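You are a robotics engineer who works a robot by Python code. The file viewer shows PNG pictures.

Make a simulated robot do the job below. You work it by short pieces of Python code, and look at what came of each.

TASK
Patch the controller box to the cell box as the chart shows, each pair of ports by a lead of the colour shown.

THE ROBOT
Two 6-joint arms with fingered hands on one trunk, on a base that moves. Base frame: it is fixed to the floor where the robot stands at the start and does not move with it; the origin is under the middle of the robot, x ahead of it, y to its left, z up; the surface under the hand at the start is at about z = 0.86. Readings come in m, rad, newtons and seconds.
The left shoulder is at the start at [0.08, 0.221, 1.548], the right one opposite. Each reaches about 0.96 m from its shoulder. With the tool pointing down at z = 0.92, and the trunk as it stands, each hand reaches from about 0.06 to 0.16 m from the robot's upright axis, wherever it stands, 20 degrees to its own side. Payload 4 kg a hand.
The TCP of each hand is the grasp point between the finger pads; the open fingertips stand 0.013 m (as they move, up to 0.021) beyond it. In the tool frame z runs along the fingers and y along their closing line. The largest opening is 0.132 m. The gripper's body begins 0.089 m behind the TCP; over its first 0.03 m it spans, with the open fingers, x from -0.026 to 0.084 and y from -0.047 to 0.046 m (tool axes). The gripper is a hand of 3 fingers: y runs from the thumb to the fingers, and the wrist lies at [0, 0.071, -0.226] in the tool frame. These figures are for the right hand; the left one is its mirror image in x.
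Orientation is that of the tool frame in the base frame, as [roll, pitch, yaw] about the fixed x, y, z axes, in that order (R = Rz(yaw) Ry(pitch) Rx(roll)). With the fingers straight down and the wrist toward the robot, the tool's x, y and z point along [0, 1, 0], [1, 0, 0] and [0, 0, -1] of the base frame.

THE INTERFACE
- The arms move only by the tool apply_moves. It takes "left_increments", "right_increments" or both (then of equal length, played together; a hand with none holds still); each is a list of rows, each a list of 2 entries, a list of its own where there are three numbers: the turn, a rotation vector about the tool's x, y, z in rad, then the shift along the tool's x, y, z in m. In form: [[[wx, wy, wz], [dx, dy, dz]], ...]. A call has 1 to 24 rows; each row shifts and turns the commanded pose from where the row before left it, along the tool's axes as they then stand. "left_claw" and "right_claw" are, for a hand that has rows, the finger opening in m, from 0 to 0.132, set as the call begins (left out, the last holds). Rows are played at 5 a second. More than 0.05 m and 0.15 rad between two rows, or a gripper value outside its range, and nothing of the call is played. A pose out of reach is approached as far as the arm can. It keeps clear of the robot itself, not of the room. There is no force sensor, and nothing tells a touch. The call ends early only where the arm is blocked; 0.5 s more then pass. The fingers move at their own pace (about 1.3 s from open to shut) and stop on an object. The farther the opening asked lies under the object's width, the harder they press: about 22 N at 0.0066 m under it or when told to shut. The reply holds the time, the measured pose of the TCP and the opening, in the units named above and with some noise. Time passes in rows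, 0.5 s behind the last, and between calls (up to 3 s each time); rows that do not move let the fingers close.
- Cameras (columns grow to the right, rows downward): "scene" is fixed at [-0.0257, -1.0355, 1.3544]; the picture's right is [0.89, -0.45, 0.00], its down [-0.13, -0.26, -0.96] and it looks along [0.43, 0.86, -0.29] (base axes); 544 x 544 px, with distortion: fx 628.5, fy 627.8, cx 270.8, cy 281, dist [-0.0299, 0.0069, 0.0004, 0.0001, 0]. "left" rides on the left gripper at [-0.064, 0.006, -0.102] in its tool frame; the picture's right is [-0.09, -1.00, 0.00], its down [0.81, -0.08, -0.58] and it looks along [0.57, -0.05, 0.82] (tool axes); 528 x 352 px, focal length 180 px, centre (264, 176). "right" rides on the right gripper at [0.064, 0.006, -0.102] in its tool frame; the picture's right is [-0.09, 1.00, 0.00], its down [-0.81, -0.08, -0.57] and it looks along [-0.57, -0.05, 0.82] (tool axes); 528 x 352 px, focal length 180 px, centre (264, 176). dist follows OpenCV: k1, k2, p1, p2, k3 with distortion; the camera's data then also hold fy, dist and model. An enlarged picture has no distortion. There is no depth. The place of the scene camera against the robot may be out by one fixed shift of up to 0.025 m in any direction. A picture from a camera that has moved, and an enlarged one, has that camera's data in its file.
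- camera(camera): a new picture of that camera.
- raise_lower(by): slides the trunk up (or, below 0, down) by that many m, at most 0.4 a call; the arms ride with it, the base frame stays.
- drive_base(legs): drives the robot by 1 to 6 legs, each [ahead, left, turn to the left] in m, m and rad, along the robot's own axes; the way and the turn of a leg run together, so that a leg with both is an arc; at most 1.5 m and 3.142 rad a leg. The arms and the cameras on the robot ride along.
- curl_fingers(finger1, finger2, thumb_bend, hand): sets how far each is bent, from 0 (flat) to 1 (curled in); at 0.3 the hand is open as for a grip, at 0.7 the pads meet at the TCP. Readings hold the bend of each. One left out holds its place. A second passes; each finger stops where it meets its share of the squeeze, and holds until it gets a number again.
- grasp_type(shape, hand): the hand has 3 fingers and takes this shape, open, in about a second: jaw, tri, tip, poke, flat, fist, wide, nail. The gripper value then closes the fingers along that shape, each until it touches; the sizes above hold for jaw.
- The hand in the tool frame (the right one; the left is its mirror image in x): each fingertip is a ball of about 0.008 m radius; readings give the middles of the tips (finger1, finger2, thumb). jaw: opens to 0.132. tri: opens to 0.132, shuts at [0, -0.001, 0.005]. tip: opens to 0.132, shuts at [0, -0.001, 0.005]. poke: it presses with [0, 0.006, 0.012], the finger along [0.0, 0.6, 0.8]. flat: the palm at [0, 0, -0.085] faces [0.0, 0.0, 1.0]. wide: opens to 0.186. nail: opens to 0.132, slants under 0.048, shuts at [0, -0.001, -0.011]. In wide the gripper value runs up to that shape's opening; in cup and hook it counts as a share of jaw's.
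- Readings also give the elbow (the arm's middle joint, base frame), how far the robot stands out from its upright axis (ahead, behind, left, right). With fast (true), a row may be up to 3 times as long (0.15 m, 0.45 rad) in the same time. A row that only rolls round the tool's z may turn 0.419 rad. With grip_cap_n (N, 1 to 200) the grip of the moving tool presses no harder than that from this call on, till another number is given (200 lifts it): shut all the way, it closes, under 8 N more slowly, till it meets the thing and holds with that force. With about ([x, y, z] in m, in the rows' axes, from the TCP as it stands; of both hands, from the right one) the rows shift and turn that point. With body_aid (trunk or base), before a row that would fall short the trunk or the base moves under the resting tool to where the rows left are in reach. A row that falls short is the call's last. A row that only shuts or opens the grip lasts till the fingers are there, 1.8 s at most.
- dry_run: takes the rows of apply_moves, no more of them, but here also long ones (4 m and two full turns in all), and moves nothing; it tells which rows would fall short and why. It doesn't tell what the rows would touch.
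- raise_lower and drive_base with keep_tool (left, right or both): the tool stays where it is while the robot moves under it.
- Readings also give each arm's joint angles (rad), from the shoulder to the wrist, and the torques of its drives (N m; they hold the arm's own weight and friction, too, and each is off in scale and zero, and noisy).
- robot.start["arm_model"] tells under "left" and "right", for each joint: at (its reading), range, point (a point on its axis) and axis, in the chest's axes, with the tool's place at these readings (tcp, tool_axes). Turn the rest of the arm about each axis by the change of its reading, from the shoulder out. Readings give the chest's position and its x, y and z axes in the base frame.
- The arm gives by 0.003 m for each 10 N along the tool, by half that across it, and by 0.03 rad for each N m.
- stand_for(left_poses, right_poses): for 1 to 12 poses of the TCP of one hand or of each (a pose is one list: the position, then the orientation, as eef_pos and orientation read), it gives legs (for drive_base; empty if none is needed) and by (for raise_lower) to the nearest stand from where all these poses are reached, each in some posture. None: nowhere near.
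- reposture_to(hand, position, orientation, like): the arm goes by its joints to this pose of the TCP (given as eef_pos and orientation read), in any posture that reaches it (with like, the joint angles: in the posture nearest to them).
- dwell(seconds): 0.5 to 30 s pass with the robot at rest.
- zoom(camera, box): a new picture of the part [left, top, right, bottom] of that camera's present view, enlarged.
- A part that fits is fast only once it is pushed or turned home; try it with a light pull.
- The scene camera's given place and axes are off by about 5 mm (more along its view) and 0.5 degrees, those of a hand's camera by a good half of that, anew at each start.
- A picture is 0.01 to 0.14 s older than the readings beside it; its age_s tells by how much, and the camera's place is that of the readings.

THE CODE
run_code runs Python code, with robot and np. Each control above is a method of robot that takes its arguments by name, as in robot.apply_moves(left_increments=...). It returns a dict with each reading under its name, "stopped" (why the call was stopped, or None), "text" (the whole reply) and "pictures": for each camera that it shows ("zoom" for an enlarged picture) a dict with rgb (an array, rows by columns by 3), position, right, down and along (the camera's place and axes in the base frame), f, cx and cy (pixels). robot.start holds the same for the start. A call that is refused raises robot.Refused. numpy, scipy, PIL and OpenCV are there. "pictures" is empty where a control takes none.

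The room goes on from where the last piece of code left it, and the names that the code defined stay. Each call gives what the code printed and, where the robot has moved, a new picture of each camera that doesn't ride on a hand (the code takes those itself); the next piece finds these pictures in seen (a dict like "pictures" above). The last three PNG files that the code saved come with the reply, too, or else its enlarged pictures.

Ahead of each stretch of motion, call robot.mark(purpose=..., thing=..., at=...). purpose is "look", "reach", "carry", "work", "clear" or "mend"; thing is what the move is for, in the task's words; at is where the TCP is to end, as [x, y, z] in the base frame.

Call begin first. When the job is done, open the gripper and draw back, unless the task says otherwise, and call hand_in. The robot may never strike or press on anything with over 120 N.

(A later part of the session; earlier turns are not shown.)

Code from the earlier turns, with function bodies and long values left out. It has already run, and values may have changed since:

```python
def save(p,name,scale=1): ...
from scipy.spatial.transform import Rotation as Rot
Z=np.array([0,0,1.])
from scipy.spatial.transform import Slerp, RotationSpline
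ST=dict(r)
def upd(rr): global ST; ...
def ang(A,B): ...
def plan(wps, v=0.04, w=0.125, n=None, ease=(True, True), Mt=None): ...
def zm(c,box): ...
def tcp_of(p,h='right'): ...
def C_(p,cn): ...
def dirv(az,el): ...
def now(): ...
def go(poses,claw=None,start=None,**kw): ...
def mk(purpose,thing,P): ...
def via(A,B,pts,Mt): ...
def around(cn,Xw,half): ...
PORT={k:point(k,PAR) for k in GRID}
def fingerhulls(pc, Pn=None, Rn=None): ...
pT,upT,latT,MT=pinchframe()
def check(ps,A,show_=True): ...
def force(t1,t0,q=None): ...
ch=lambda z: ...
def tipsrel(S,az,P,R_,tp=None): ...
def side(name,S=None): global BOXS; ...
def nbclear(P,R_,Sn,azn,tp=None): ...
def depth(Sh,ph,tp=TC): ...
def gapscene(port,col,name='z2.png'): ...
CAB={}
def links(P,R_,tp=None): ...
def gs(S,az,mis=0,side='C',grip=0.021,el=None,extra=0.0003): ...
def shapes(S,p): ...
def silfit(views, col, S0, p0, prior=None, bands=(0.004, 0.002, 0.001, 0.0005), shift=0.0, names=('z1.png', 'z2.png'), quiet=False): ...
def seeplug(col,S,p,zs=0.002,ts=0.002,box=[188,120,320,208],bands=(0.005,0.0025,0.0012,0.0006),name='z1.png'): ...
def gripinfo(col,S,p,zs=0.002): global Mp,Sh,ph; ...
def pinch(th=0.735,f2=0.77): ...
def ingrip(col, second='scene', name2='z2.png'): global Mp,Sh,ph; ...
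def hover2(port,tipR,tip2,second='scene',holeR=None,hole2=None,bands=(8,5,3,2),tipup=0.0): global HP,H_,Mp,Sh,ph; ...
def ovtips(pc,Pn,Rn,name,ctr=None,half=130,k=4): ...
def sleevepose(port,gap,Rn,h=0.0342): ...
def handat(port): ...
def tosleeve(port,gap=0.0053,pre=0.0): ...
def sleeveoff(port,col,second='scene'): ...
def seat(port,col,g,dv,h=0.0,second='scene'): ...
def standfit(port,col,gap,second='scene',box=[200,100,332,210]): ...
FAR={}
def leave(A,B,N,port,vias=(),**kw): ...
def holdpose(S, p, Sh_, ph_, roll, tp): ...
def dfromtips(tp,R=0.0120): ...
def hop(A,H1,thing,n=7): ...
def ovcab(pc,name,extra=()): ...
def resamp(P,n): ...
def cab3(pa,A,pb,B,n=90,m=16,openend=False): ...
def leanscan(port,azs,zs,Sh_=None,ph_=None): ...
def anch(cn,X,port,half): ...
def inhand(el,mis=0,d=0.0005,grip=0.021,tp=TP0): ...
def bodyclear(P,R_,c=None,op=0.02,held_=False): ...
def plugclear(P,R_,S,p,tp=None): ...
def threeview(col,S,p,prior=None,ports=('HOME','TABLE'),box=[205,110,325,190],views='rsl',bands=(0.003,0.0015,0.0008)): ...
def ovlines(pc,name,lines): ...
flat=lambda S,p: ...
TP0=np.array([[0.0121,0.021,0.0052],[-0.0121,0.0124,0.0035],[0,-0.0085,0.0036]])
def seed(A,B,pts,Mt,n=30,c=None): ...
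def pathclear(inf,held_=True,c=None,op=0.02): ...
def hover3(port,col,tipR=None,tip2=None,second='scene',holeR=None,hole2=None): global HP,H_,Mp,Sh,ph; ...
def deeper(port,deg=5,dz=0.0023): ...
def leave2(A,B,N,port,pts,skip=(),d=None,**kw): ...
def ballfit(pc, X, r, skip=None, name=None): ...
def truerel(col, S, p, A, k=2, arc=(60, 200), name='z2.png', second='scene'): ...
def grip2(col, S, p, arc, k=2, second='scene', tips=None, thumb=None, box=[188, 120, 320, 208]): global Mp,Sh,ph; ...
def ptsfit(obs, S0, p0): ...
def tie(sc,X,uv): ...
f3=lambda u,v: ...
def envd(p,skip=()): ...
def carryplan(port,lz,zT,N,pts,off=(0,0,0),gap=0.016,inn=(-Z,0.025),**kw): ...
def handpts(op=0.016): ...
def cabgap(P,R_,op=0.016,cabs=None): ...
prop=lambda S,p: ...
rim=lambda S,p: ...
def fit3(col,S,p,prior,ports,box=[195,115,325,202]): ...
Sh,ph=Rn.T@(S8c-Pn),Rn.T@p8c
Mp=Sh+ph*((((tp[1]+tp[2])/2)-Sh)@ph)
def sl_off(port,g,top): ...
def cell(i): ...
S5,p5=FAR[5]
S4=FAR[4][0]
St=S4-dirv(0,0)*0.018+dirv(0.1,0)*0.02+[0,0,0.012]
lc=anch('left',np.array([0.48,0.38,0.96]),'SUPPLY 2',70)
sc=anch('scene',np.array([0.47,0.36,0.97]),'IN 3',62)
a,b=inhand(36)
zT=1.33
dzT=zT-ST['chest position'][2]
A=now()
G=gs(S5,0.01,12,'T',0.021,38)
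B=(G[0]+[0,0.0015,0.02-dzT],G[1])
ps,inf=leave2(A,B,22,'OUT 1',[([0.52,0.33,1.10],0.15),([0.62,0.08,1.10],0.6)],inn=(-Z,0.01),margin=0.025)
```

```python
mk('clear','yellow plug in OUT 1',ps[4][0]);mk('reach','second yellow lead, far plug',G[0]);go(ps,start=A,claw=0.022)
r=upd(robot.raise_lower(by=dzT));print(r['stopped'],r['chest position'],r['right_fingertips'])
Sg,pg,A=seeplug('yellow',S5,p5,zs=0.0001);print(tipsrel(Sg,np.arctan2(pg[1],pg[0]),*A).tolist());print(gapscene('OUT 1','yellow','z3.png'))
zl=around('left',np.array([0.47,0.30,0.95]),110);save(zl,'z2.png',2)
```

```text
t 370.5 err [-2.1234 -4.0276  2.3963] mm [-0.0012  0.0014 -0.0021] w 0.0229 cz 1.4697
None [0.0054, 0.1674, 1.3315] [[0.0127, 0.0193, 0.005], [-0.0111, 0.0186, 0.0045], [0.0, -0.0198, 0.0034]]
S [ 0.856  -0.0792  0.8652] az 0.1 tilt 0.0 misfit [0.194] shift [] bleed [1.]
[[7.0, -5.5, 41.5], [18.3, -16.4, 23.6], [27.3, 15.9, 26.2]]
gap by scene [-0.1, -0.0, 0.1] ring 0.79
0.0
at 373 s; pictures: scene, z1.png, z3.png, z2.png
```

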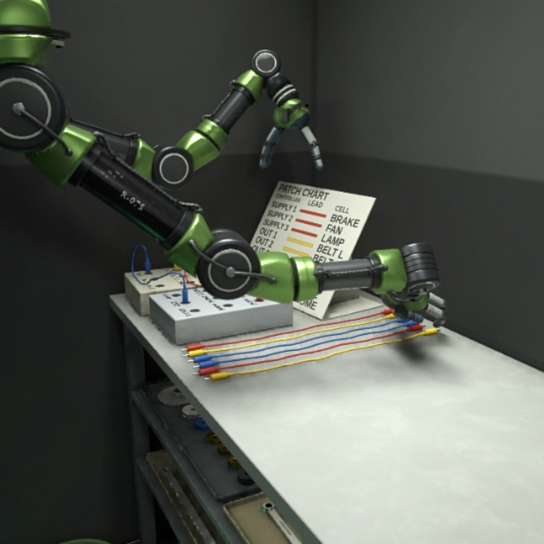

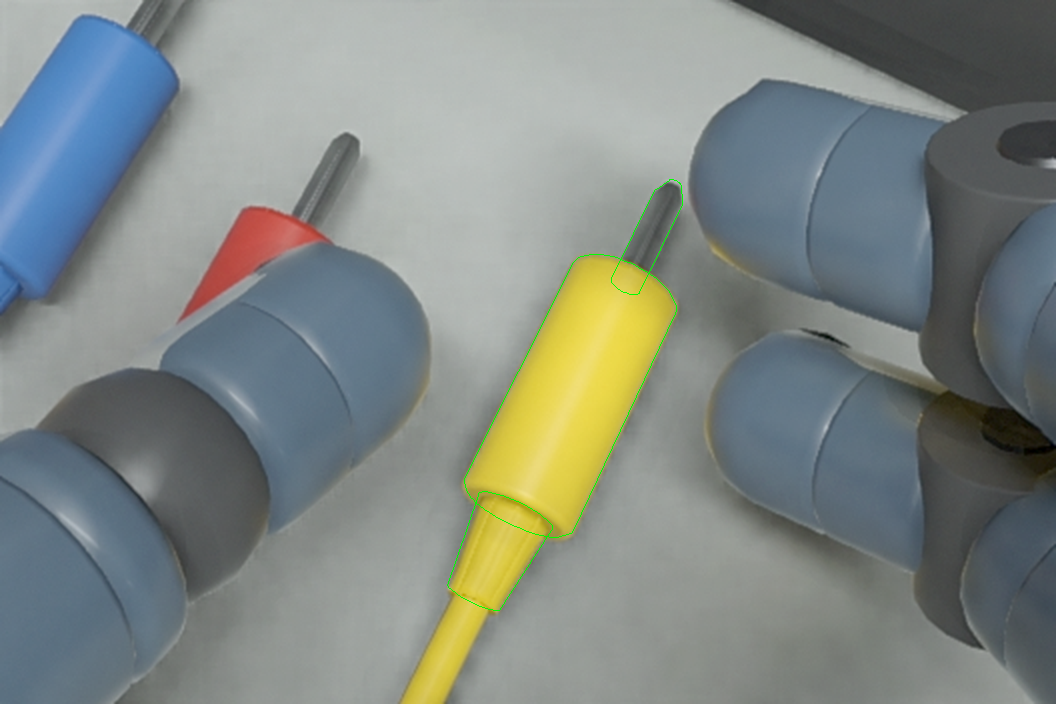

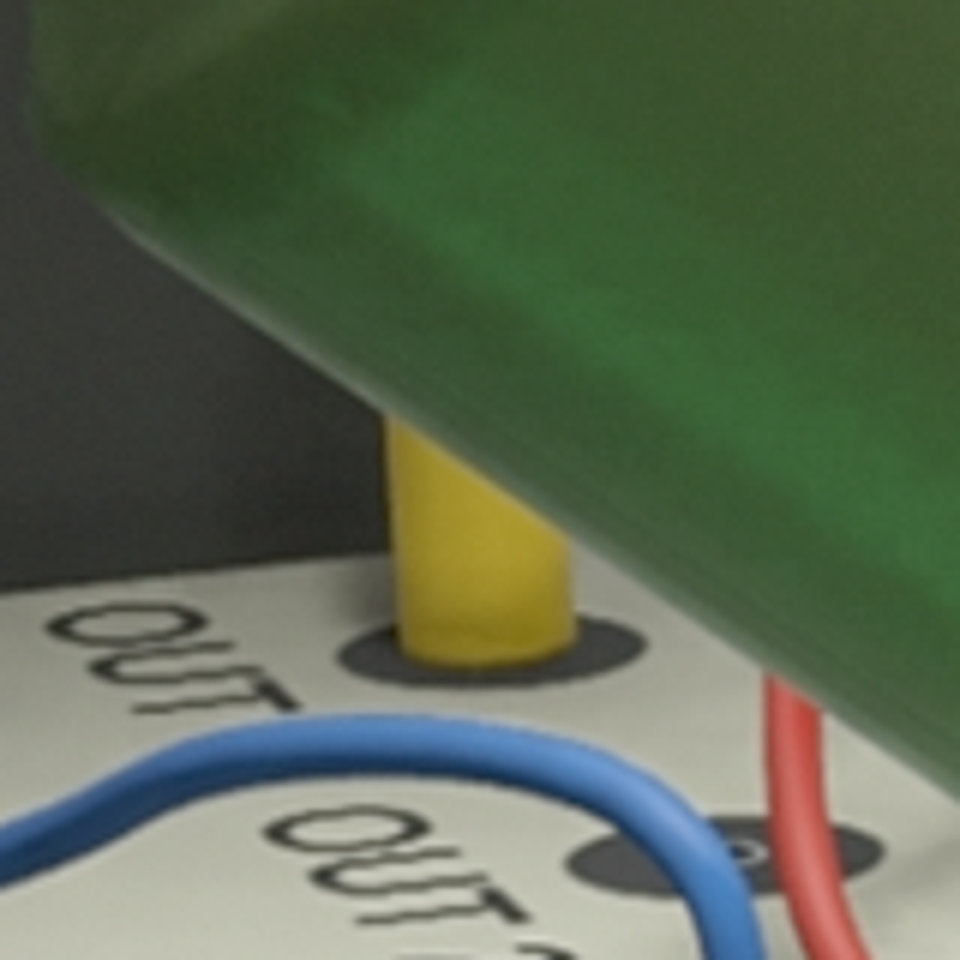

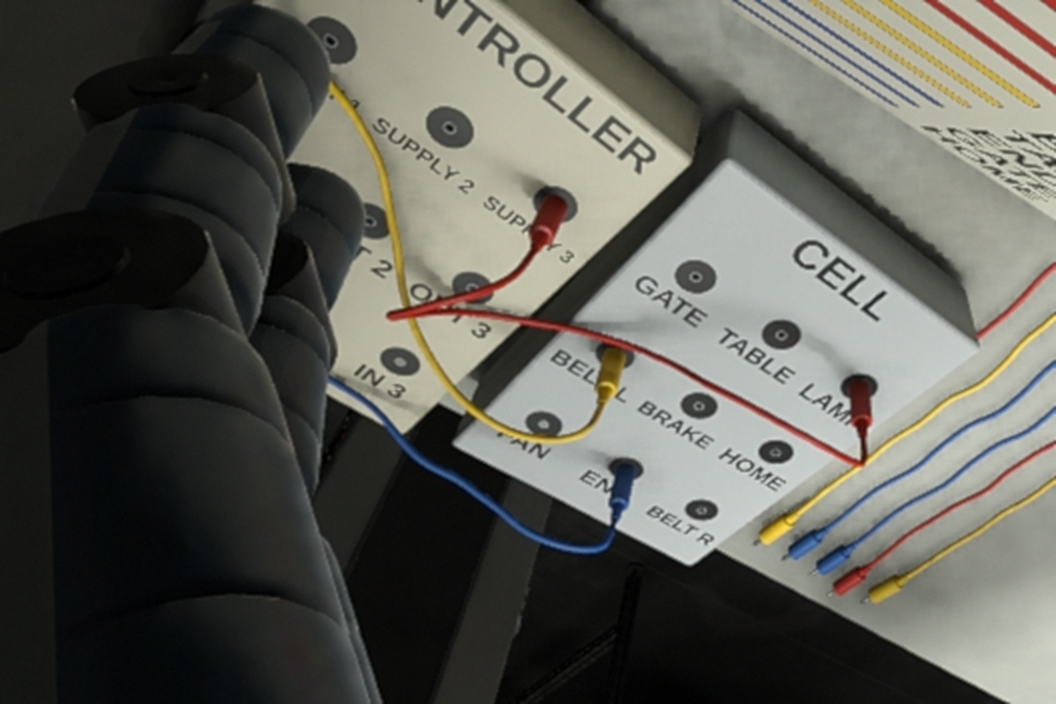

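```python
Sg[2]=0.8655;azg=np.arctan2(pg[1],pg[0]);pg=dirv(azg,0);left_=np.cross(Z,pg);G=gs(Sg,azg,12,'T',0.021,38,extra=0.0006);t0=ST['right_joint torques']
ps=[(G[0]+left_*0.0012+Z*0.017,G[1]),(G[0]+left_*0.001+Z*0.010,G[1]),(G[0]+Z*0.005,G[1]),(G[0]-left_*0.0015+Z*0.002,G[1]),(G[0]-left_*0.003,G[1])]
mk('reach','second yellow lead, far plug',ps[-1][0]);go(ps,start=A,claw=0.014,grip_cap_n=14);print(force(ST['right_joint torques'],t0))
Sg2,pg2,A2=seeplug('yellow',Sg-left_*0.002,pg,zs=0.0002);print(tipsrel(Sg2,np.arctan2(pg2[1],pg2[0]),*A2,tp=ST['right_fingertips']).tolist(),'wanted',tipsrel(Sg,azg,*G).tolist(),ST['right_fingertips']);zA=side('z2.png',Sg+[-0.015,0.005,0.008])
```

```text
t 374.6 err [0.7634 0.2304 1.9963] mm [ 0.0031 -0.0109  0.0058] w 0.0146 cz 1.3315
[-0.5054 -1.3814 -2.6835]
S [ 0.8557 -0.0812  0.8662] az 0.6 tilt 0.0 misfit [0.166] shift [] bleed [0.8]
[[4.6, -6.0, 21.2], [15.5, -15.3, 1.9], [23.7, 15.0, 5.6]] wanted [[5.2, -6.3, 19.8], [16.6, -17.1, 1.9], [25.4, 15.2, 4.4]] [[0.0121, 0.0144, 0.0041], [-0.0119, 0.0136, 0.0053], [0.0001, -0.0156, 0.004]]
at 375 s; pictures: scene, z1.png, z2.png
```

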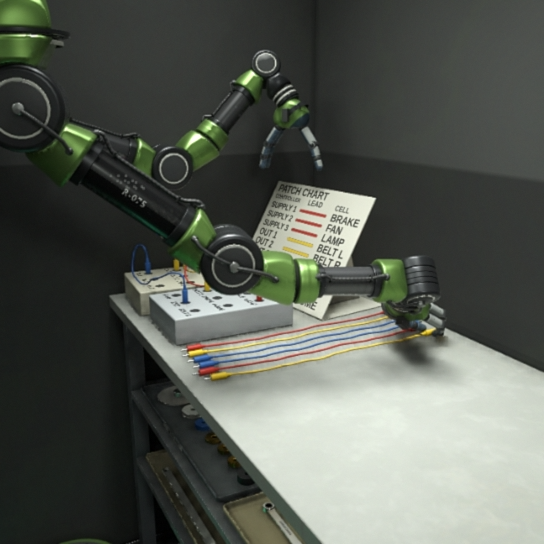

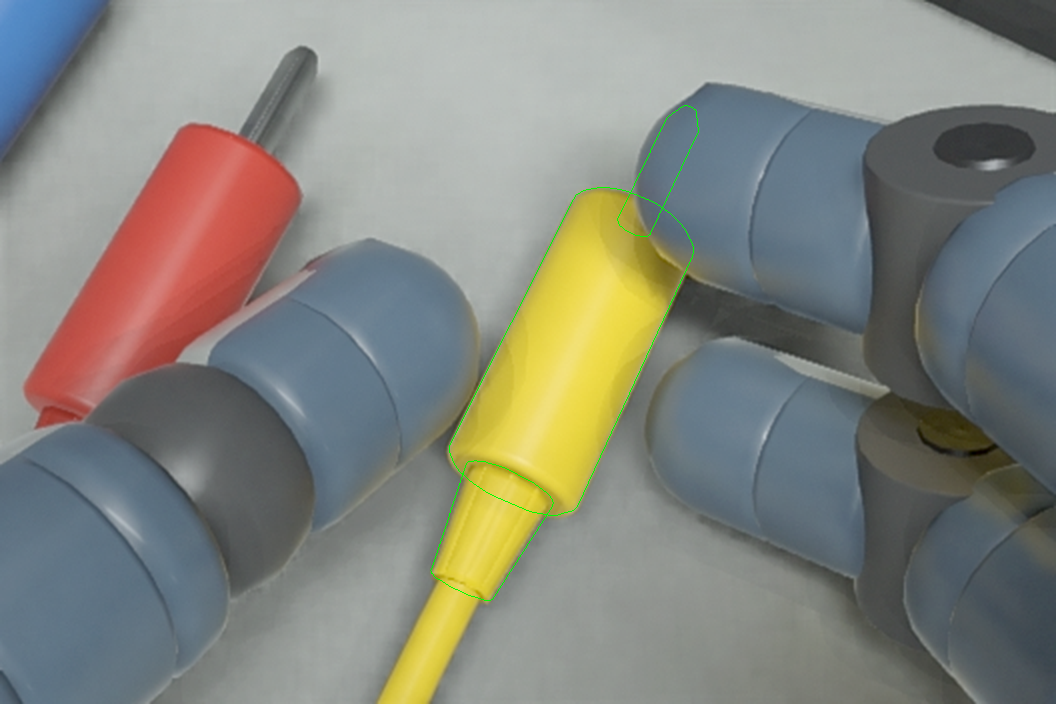

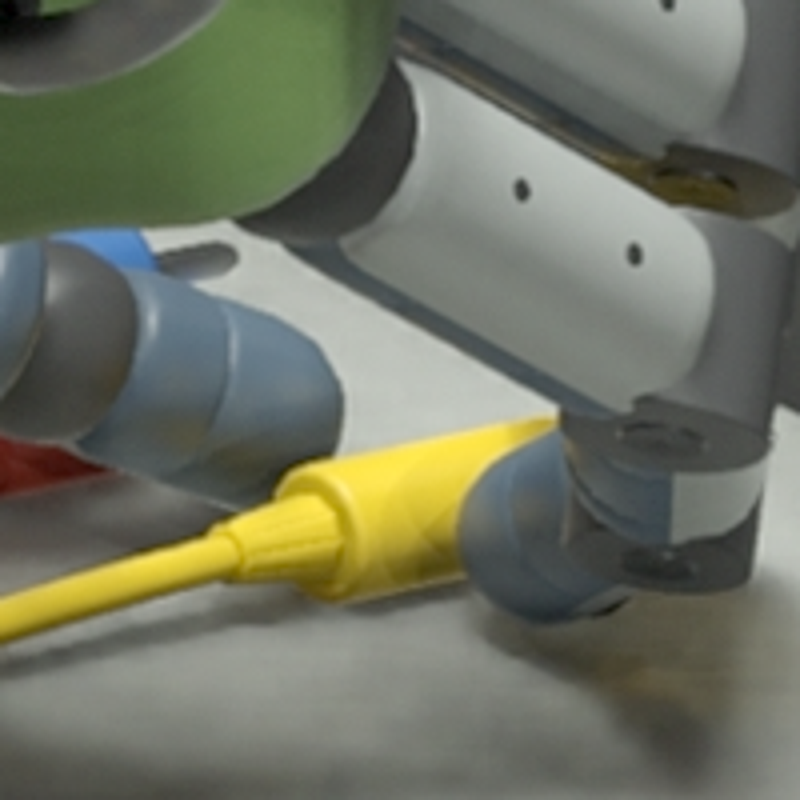

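```python
pinch(th=0.715,f2=0.74);Sg3,pg3,A3=gripinfo('yellow',Sg2,pg2,zs=0.0002);tp=np.array(ST['right_fingertips']);print(tipsrel(Sg3,np.arctan2(pg3[1],pg3[0]),*A3,tp=tp).tolist(),force(ST['right_joint torques'],t0))
zw=zm('right',[165,100,300,190]);rc=C_(zw,'right');Pn,Rn=tcp_of(zw)
Ss,pss=silfit([(rc,fingerhulls(rc,Pn,Rn))],'red',S4+[0.0005,0,0.001],dirv(0.02,0),prior=lambda S_,p_:[p_[2]/0.0005*0.3,(S_[2]-Sg3[2])/0.00005*0.3],bands=(0.004,0.0025,0.0012,0.0006),names=('z3.png',));zA=side('z2.png')
```

```text
t 375.6 [0.62, 0.68, 0.7]
S [ 0.8552 -0.0846  0.8669] az 2.3 tilt 0.1 misfit [0.114] shift [] bleed [0.5]
tips [[0.0123, 0.0211, 0.0054], [-0.0118, 0.0121, 0.0037], [0.0006, -0.0053, 0.0033]] d,grip,angle [ 4.9 18.2 40.1] axial A-T -1.5 tip distance 21.4
[[0.6, -8.5, 21.2], [17.5, -10.9, 1.8], [19.0, 9.5, 7.9]] [-1.8614 -1.5897 -1.5383]
S [ 0.8439 -0.0467  0.8668] az 2.0 tilt 0.0 misfit [0.147] shift [] bleed [0.7]
at 376 s; pictures: scene, z1.png, z3.png, z2.png
```

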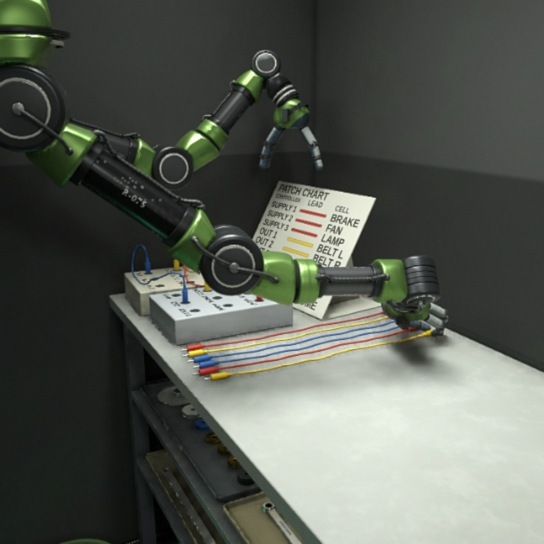

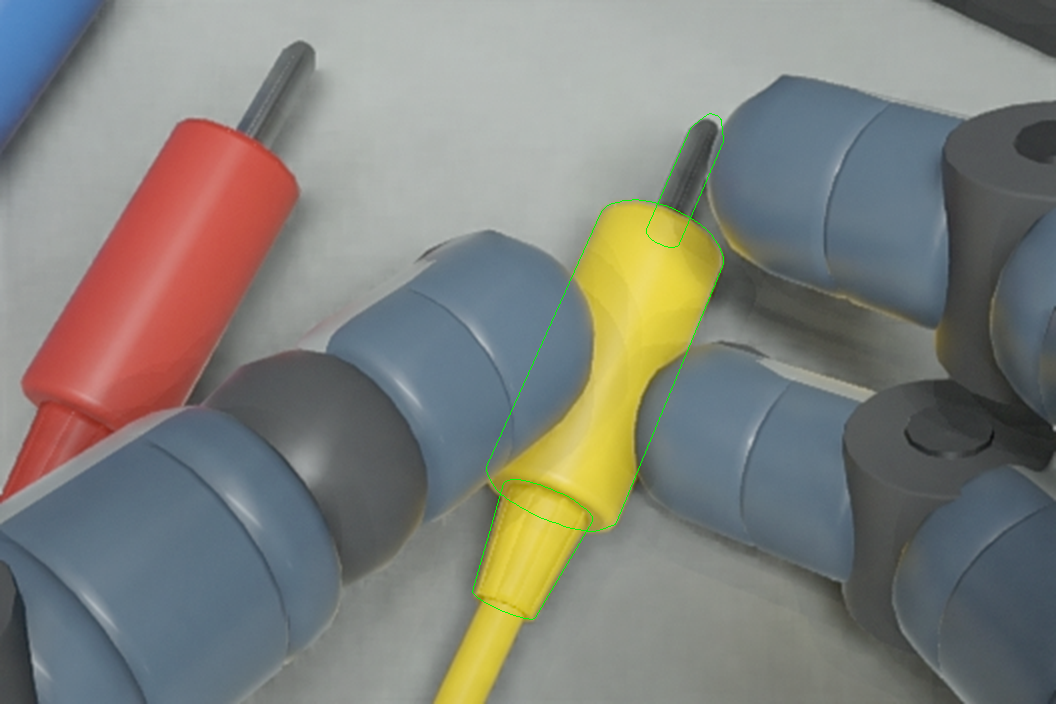

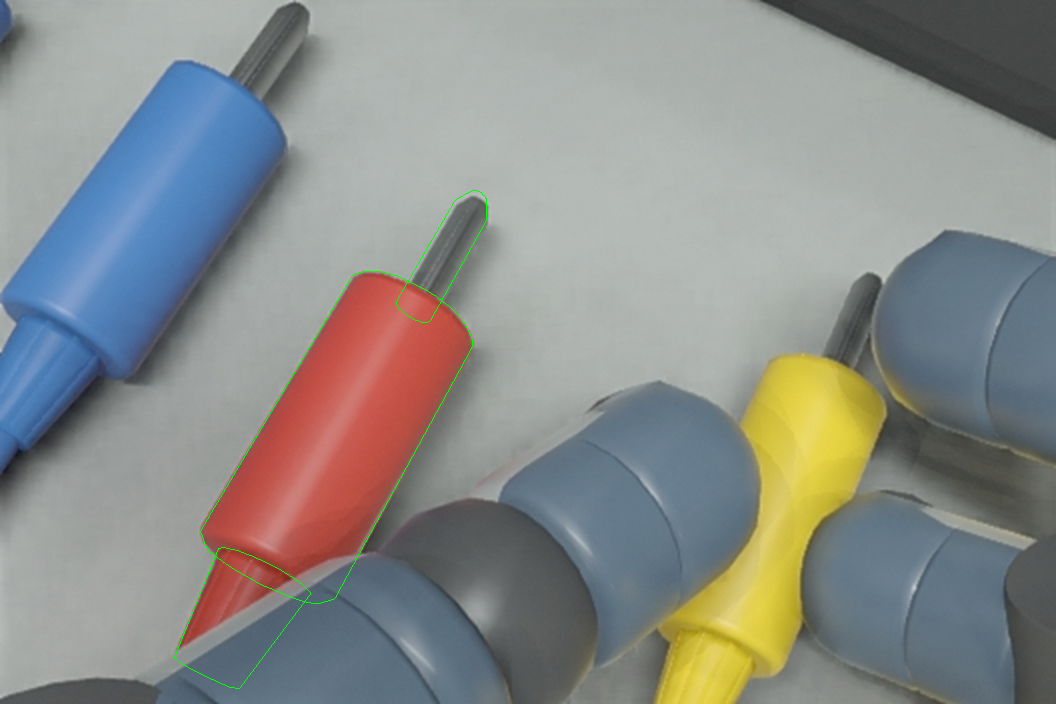

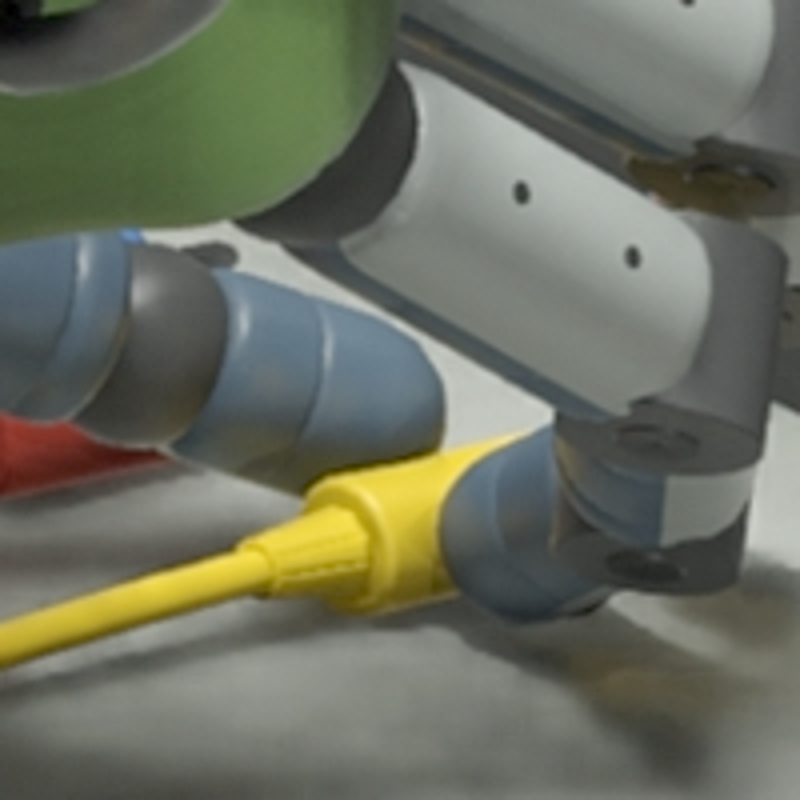

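```python
def hop5(A,H1,thing):
    sl=Slerp([0,1],Rot.from_matrix([A[1],H1[1]]));M0,M1=A[0]+A[1]@Mp,H1[0]+H1[1]@Mp;ps=[]
    for u,z in zip([0.0,0.22,0.65,0.95,1],[0.75,1.25,1.33,1.2,1.0]):
        R_=sl([u]).as_matrix()[0];M=M0+(M1-M0)*u;M[2]=M0[2]+(M1[2]-M0[2])*z;ps.append((M-R_@Mp,R_))
    mk('carry',thing,H1[0]);go(ps,start=A);tp=np.array(ST['right_fingertips']);print(tp.tolist(),'tip distance %.1f'%(np.linalg.norm(tp[1]-tp[2])*1e3))
pt_=dirv(np.radians(8),0);St=Ss-pss*0.018+pt_*0.020+[0,0,0.012];dk=Ss-FAR[4][0]
H1=holdpose(St+[0,0,0.001],pt_,Sh,ph,11,tp);a,b=inhand(37,0,d=0.0);Gf=holdpose(St,pt_,a,b,6,TP0)
print((Gf[0]-H1[0])*1e3,np.degrees(ang(H1[1],Gf[1])),np.degrees(ang(H1[1],A3[1])),nbclear(*Gf,FAR[3][0]+dk,0.0,tp=TP0),nbclear(*Gf,Ss,0.03,tp=TP0),bodyclear(*Gf))
# the commanded pose is about 2 mm under the measured one
A3c=(A3[0]-[0.0005,0,0.0015],A3[1]);hop5(A3c,H1,'second yellow lead, far plug (onto the red plug for a deeper grip)')
S6,p6,A=seeplug('yellow',St,pt_,zs=0.001,ts=0.03,box=[188,110,332,206]);zA=side('z2.png',St+[-0.015,0,0.0]);print(np.round(depth(A[1].T@(S6-A[0]),A[1].T@p6,np.array(ST['right_fingertips'])),1),(S6-St)*1e3)
```

```text
[-1.5946 -0.5351 -4.9069] 5.8879227237811635 7.885024119953555 [27.2, 6.1] [2.3, 3.0] ([0.16, 0.67, 0.0, 0.95, 0.84, -1.4, 0.41], 0.6, {'table': 9})
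t 377.2 err [-1.0911 -1.0232  0.0061] mm [-0.0001  0.0016 -0.0062] w 0.0157 cz 1.3314
[[0.0123, 0.0211, 0.0054], [-0.0123, 0.0036, 0.0014], [-0.0001, -0.0066, 0.0041]] tip distance 16.1
S [ 0.8295 -0.0129  0.8763] az 81.6 tilt 0.6 misfit [0.196] shift [] bleed [-3.1]
[-1.  31.8 69.1] [-16.2249  31.6599  -2.5005]
at 377 s; pictures: scene, z1.png, z2.png
```

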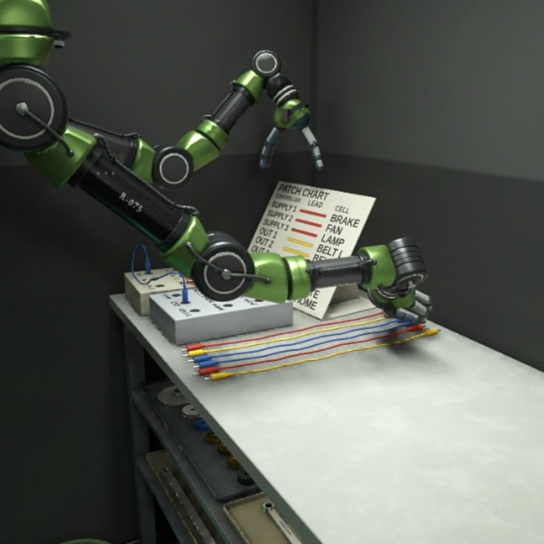

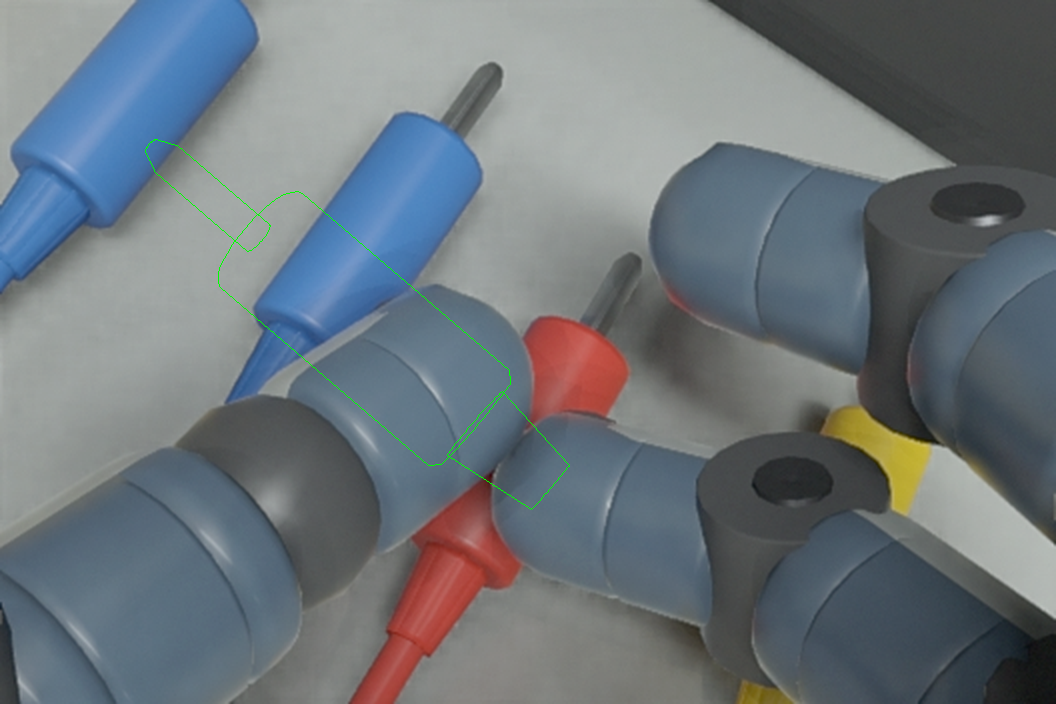

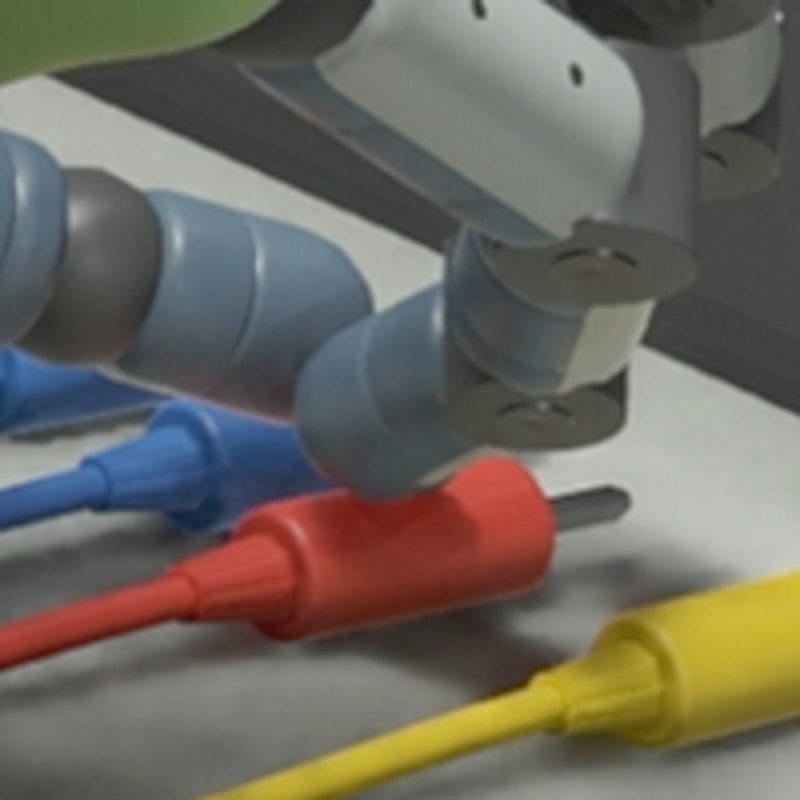

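```python
zs_=around('scene',np.array([0.84,-0.07,0.868]),45.5);sc=C_(zs_,'scene')
Sy,py=silfit([(sc,[])],'yellow',np.array([0.855,-0.084,0.865]),dirv(0.03,0),prior=lambda S,p:[(S[2]-0.865)/0.0002,p[2]/0.01,p[1]/0.2],bands=(0.005,0.003,0.002,0.001),names=('z2.png',))
TF=np.array([[0.0121,0.021,0.0052],[-0.012,0.0108,0.0036],[0,-0.0105,0.0040]])    # closed on a lying plug
TOa=np.array([[0.0121,0.021,0.0052],[-0.012,0.0196,0.005],[0,-0.0105,0.0040]])    # finger 2 open, thumb already in place
def flatpose(S,az,el=38,mis=0,hT=0.0045,hA=0.0020,lat=0.0140,grip=0.021):
    p=dirv(az,0);a,b=inhand(el,mis,d=0,grip=grip,tp=TF);roll=np.degrees(np.arcsin((hT-hA)/np.linalg.norm(TF[1]-TF[2])/np.cos(np.radians(mis))))
    P,R_=holdpose(S,p,a,b,roll,TF);t=tipsrel(S,az,P,R_,tp=TF)/1e3
    return P+np.cross(Z,p)*(lat-t[2,1])+Z*(hT-t[2,2]),R_
azy=np.arctan2(py[1],py[0])
for el in(38,42):
  for mis in(0,5,10):
    G=flatpose(Sy,azy,el,mis);print(el,mis,tipsrel(Sy,azy,*G,tp=TF).tolist(),tipsrel(Sy,azy,*G,tp=TOa)[1],nbclear(*G,FAR[4][0],0.03,tp=TOa),plugclear(*G,Sy,py,tp=TOa),'link lows',[round((pts[:,2].min()-r_-0.859)*1e3,1) for pts,r_ in links(*G,TF)])
```

```text
S [ 0.8553 -0.0812  0.865 ] az 3.9 tilt -0.1 misfit [0.163] shift [] bleed [0.9]
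38 0 [[3.8, -9.3, 21.8], [21.0, -10.3, 2.0], [21.0, 14.0, 4.5]] [ 17.1 -18.1   3.7] [40.5, -2.2] [4.8, -0.5] link lows [np.float64(0.3), np.float64(1.3)]
38 5 [[3.1, -7.8, 21.8], [20.0, -10.2, 2.0], [22.2, 14.0, 4.5]] [ 15.5 -17.7   3.7] [40.0, -0.8] [4.4, -0.5] link lows [np.float64(0.2), np.float64(1.2)]
38 10 [[2.6, -6.1, 22.0], [19.0, -9.9, 2.0], [23.3, 14.0, 4.5]] [ 13.9 -17.    3.7] [39.2, 1.0] [3.7, -0.5] link lows [np.float64(0.2), np.float64(1.2)]
42 0 [[2.4, -9.2, 20.5], [21.0, -10.3, 2.0], [21.0, 14.0, 4.5]] [ 17.  -18.1   3.4] [40.5, -1.3] [4.7, -0.5] link lows [np.float64(0.3), np.float64(1.3)]
42 5 [[1.8, -7.6, 20.7], [20.0, -10.2, 2.0], [22.2, 14.0, 4.5]] [ 15.3 -17.7   3.5] [40.0, -0.0] [4.3, -0.5] link lows [np.float64(0.3), np.float64(1.3)]
42 10 [[1.3, -5.7, 20.8], [19.0, -9.9, 2.0], [23.3, 14.0, 4.5]] [ 13.8 -16.9   3.4] [39.2, 1.5] [3.6, -0.5] link lows [np.float64(0.2), np.float64(1.2)]
at 377 s; pictures: z2.png
```

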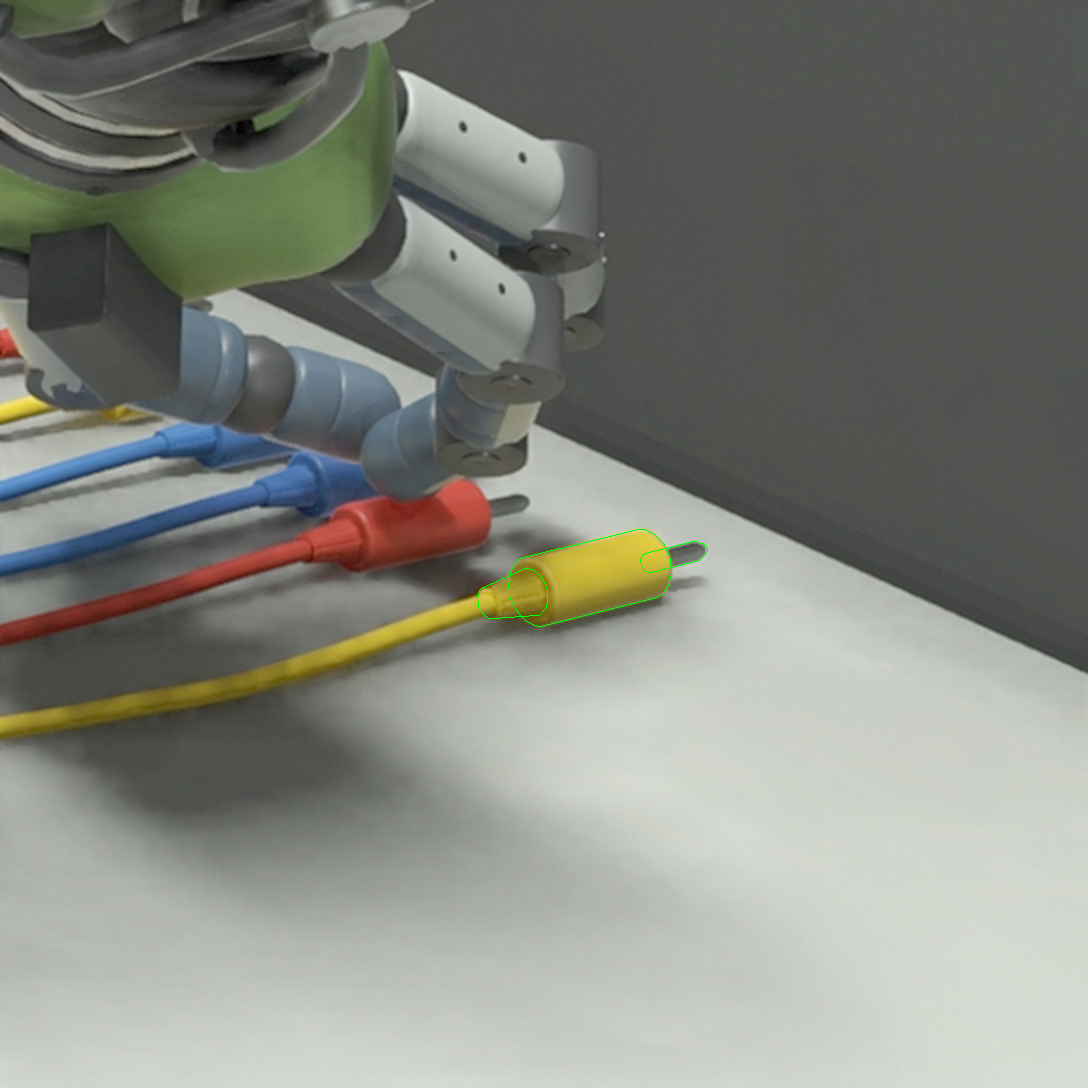

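```python
Sy=Sy+[0.0007,0.0003,0.0014];G=flatpose(Sy,azy,40,7,hT=0.0043);left_=np.cross(Z,dirv(azy,0))
mk('mend','second yellow lead, far plug that slipped',G[0])
r=upd(robot.curl_fingers(finger1=0.625,finger2=0.63,thumb_bend=0.69,hand='right'));print(r['right_fingertips'])
A=now();B=(G[0]+left_*0.0015+Z*0.011,G[1]);M0,M1=A[0]+A[1]@MT,B[0]+B[1]@MT
ps=plan(via(A,B,[(M0*0.9+M1*0.1+[0,0,0.005],0.1),(M0*0.25+M1*0.75+[0,0,0.006],0.8)],MT),Mt=MT,n=5);TO=np.array(r['right_fingertips'])
print([(plugclear(*p_,Ss,pss),plugclear(*p_,Sy,dirv(azy,0))) for p_ in ps])
go(ps,start=A);Sg,pg,A=seeplug('yellow',Sy,dirv(azy,0),zs=0.0001);print(ST['right_fingertips'],tipsrel(Sg,np.arctan2(pg[1],pg[0]),*A,tp=ST['right_fingertips']).tolist())
```

```text
[[0.0123, 0.0211, 0.0054], [-0.0122, 0.0203, 0.005], [0.0001, -0.0094, 0.004]]
[([14.2, 8.7], [12.5, 36.4]), ([21.5, 6.9], [9.0, 29.0]), ([31.8, 8.6], [8.3, 18.9]), ([38.0, 8.9], [8.8, 10.7]), ([39.9, 7.2], [8.5, 6.3])]
t 379.8 err [ 1.4421 -1.1477  0.6268] mm [-0.0016  0.0025  0.0003] w 0.0184 cz 1.3314
S [ 0.856  -0.0796  0.8666] az 3.8 tilt 0.1 misfit [0.155] shift [] bleed [0.8]
[[0.0123, 0.0211, 0.0054], [-0.0122, 0.0203, 0.005], [0.0001, -0.0094, 0.004]] [[-0.3, -5.5, 32.4], [12.4, -16.9, 14.8], [20.0, 14.3, 15.7]]
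at 380 s; pictures: scene, z1.png
```

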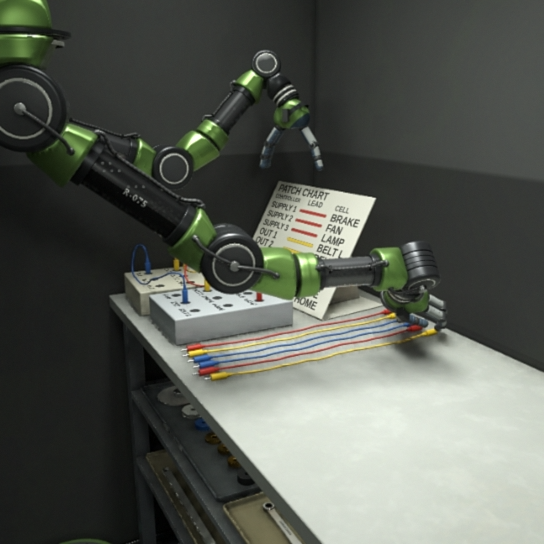

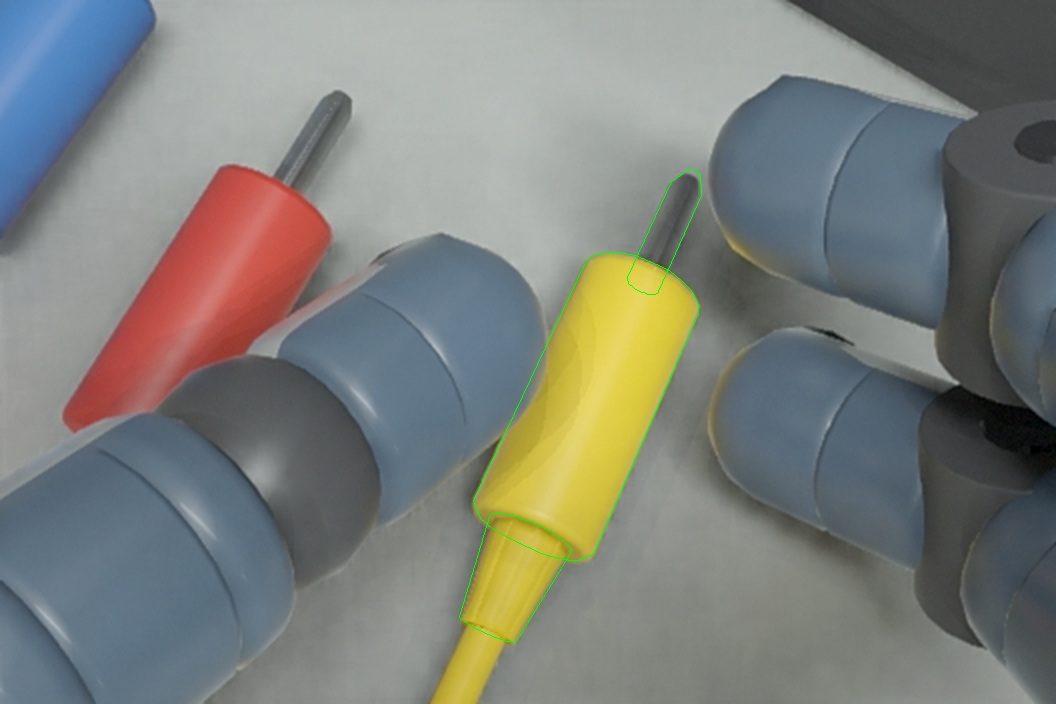

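```python
TF[2]=[0.0001,-0.0094,0.004];TF[1]=[-0.012,0.0116,0.0038];Sg[2]=0.8664;azg=np.arctan2(pg[1],pg[0]);pg=dirv(azg,0);left_=np.cross(Z,pg)
G=flatpose(Sg,azg,40,7,hT=0.0040,hA=0.0019,lat=0.0136);print(nbclear(*G,Ss,0.03),tipsrel(Sg,azg,*G).tolist());t0=ST['right_joint torques']
go([(G[0]+left_*0.0012+Z*0.006,G[1]),(G[0]+left_*0.0004+Z*0.002,G[1]),(G[0]-Z*0.0005,G[1])],start=A);print(force(ST['right_joint torques'],t0))
Sg2,pg2,A2=seeplug('yellow',Sg,pg,zs=0.0001);print(tipsrel(Sg2,np.arctan2(pg2[1],pg2[0]),*A2,tp=ST['right_fingertips']).tolist(),ST['right_fingertips']);zA=side('z2.png',Sg+[-0.015,0.005,0.008])
```

```text
[37.7, -2.3] [[2.5, -5.9, 21.1], [15.1, -17.6, 3.7], [22.6, 13.6, 4.0]]
t 380.7 err [-0.7566 -1.9813  1.4463] mm [ 0.003  -0.0015  0.0019] w 0.0184 cz 1.3314
[ 0.4724  0.5001 -1.1662]
S [ 0.8555 -0.082   0.8665] az 3.8 tilt 0.1 misfit [0.155] shift [] bleed [0.8]
[[2.4, -5.9, 21.4], [15.1, -17.6, 3.9], [22.6, 13.7, 4.4]] [[0.0123, 0.0211, 0.0054], [-0.0122, 0.0203, 0.005], [0.0001, -0.0094, 0.004]]
at 381 s; pictures: scene, z1.png, z2.png
```

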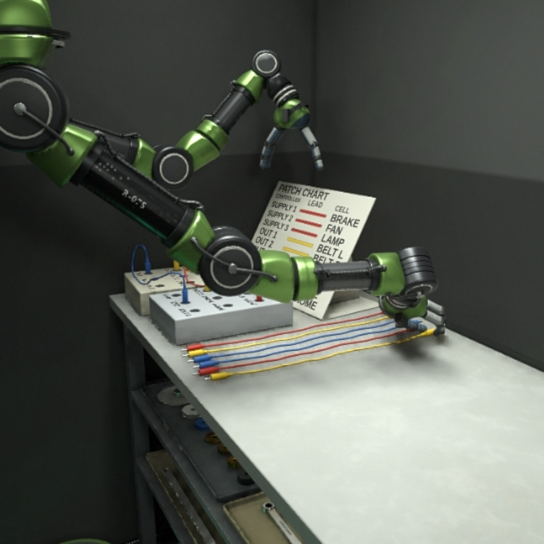

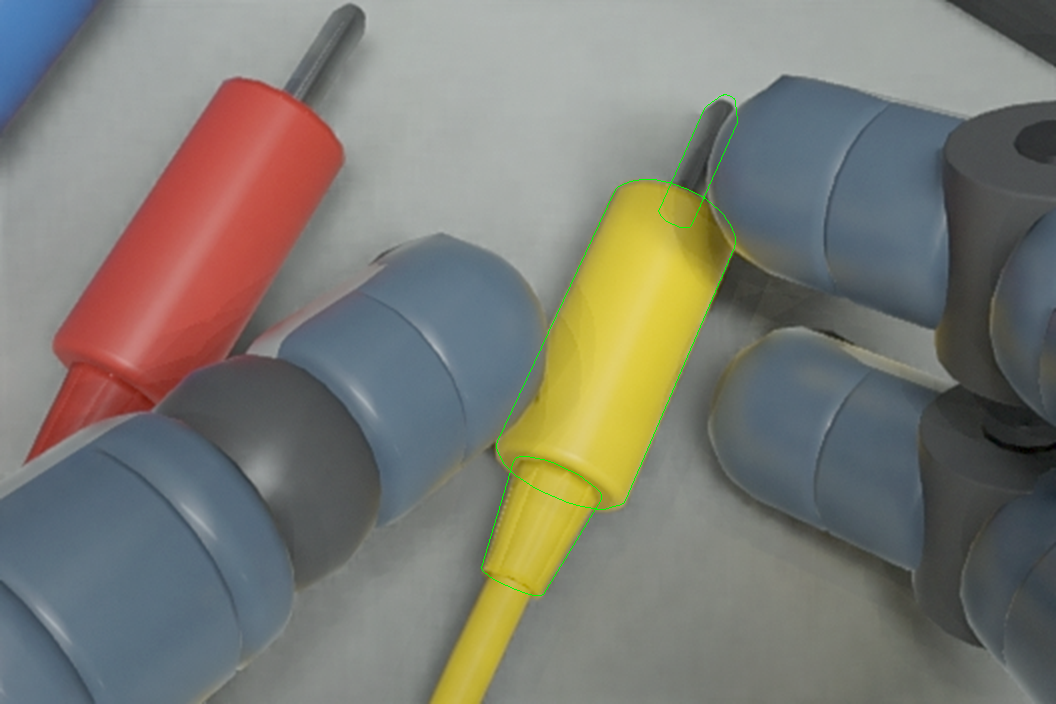

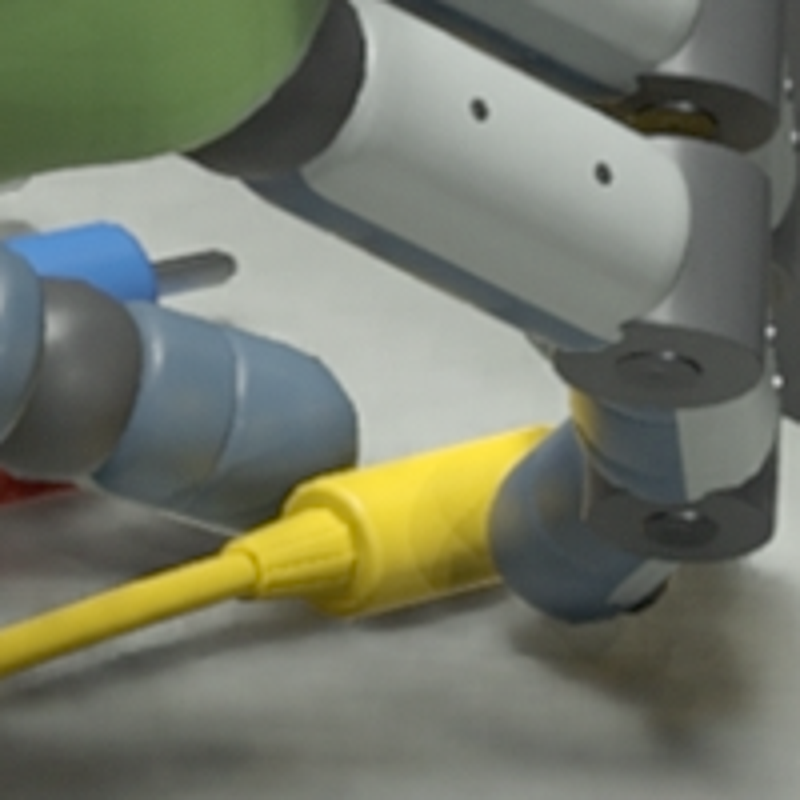

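```python
r=upd(robot.curl_fingers(finger2=0.72,hand='right'));print(r['right_bend'])
Sg3,pg3,A3=gripinfo('yellow',Sg2,pg2,zs=0.0001);tp=np.array(ST['right_fingertips']);print(tipsrel(Sg3,np.arctan2(pg3[1],pg3[0]),*A3,tp=tp).tolist(),force(ST['right_joint torques'],t0));zA=side('z2.png')
```

```text
[0.62, 0.7, 0.68]
S [ 0.8542 -0.0782  0.8667] az 5.4 tilt 0.2 misfit [0.105] shift [] bleed [0.4]
tips [[0.0123, 0.0211, 0.0054], [-0.0112, 0.0088, 0.0039], [-0.0002, -0.0116, 0.0031]] d,grip,angle [ 3.2 20.5 40.3] axial A-T -3.4 tip distance 23.2
[[0.9, -9.5, 21.8], [18.8, -10.6, 2.2], [22.2, 12.2, 4.3]] [-0.5251  1.1972 -3.3268]
at 382 s; pictures: scene, z1.png, z2.png
```

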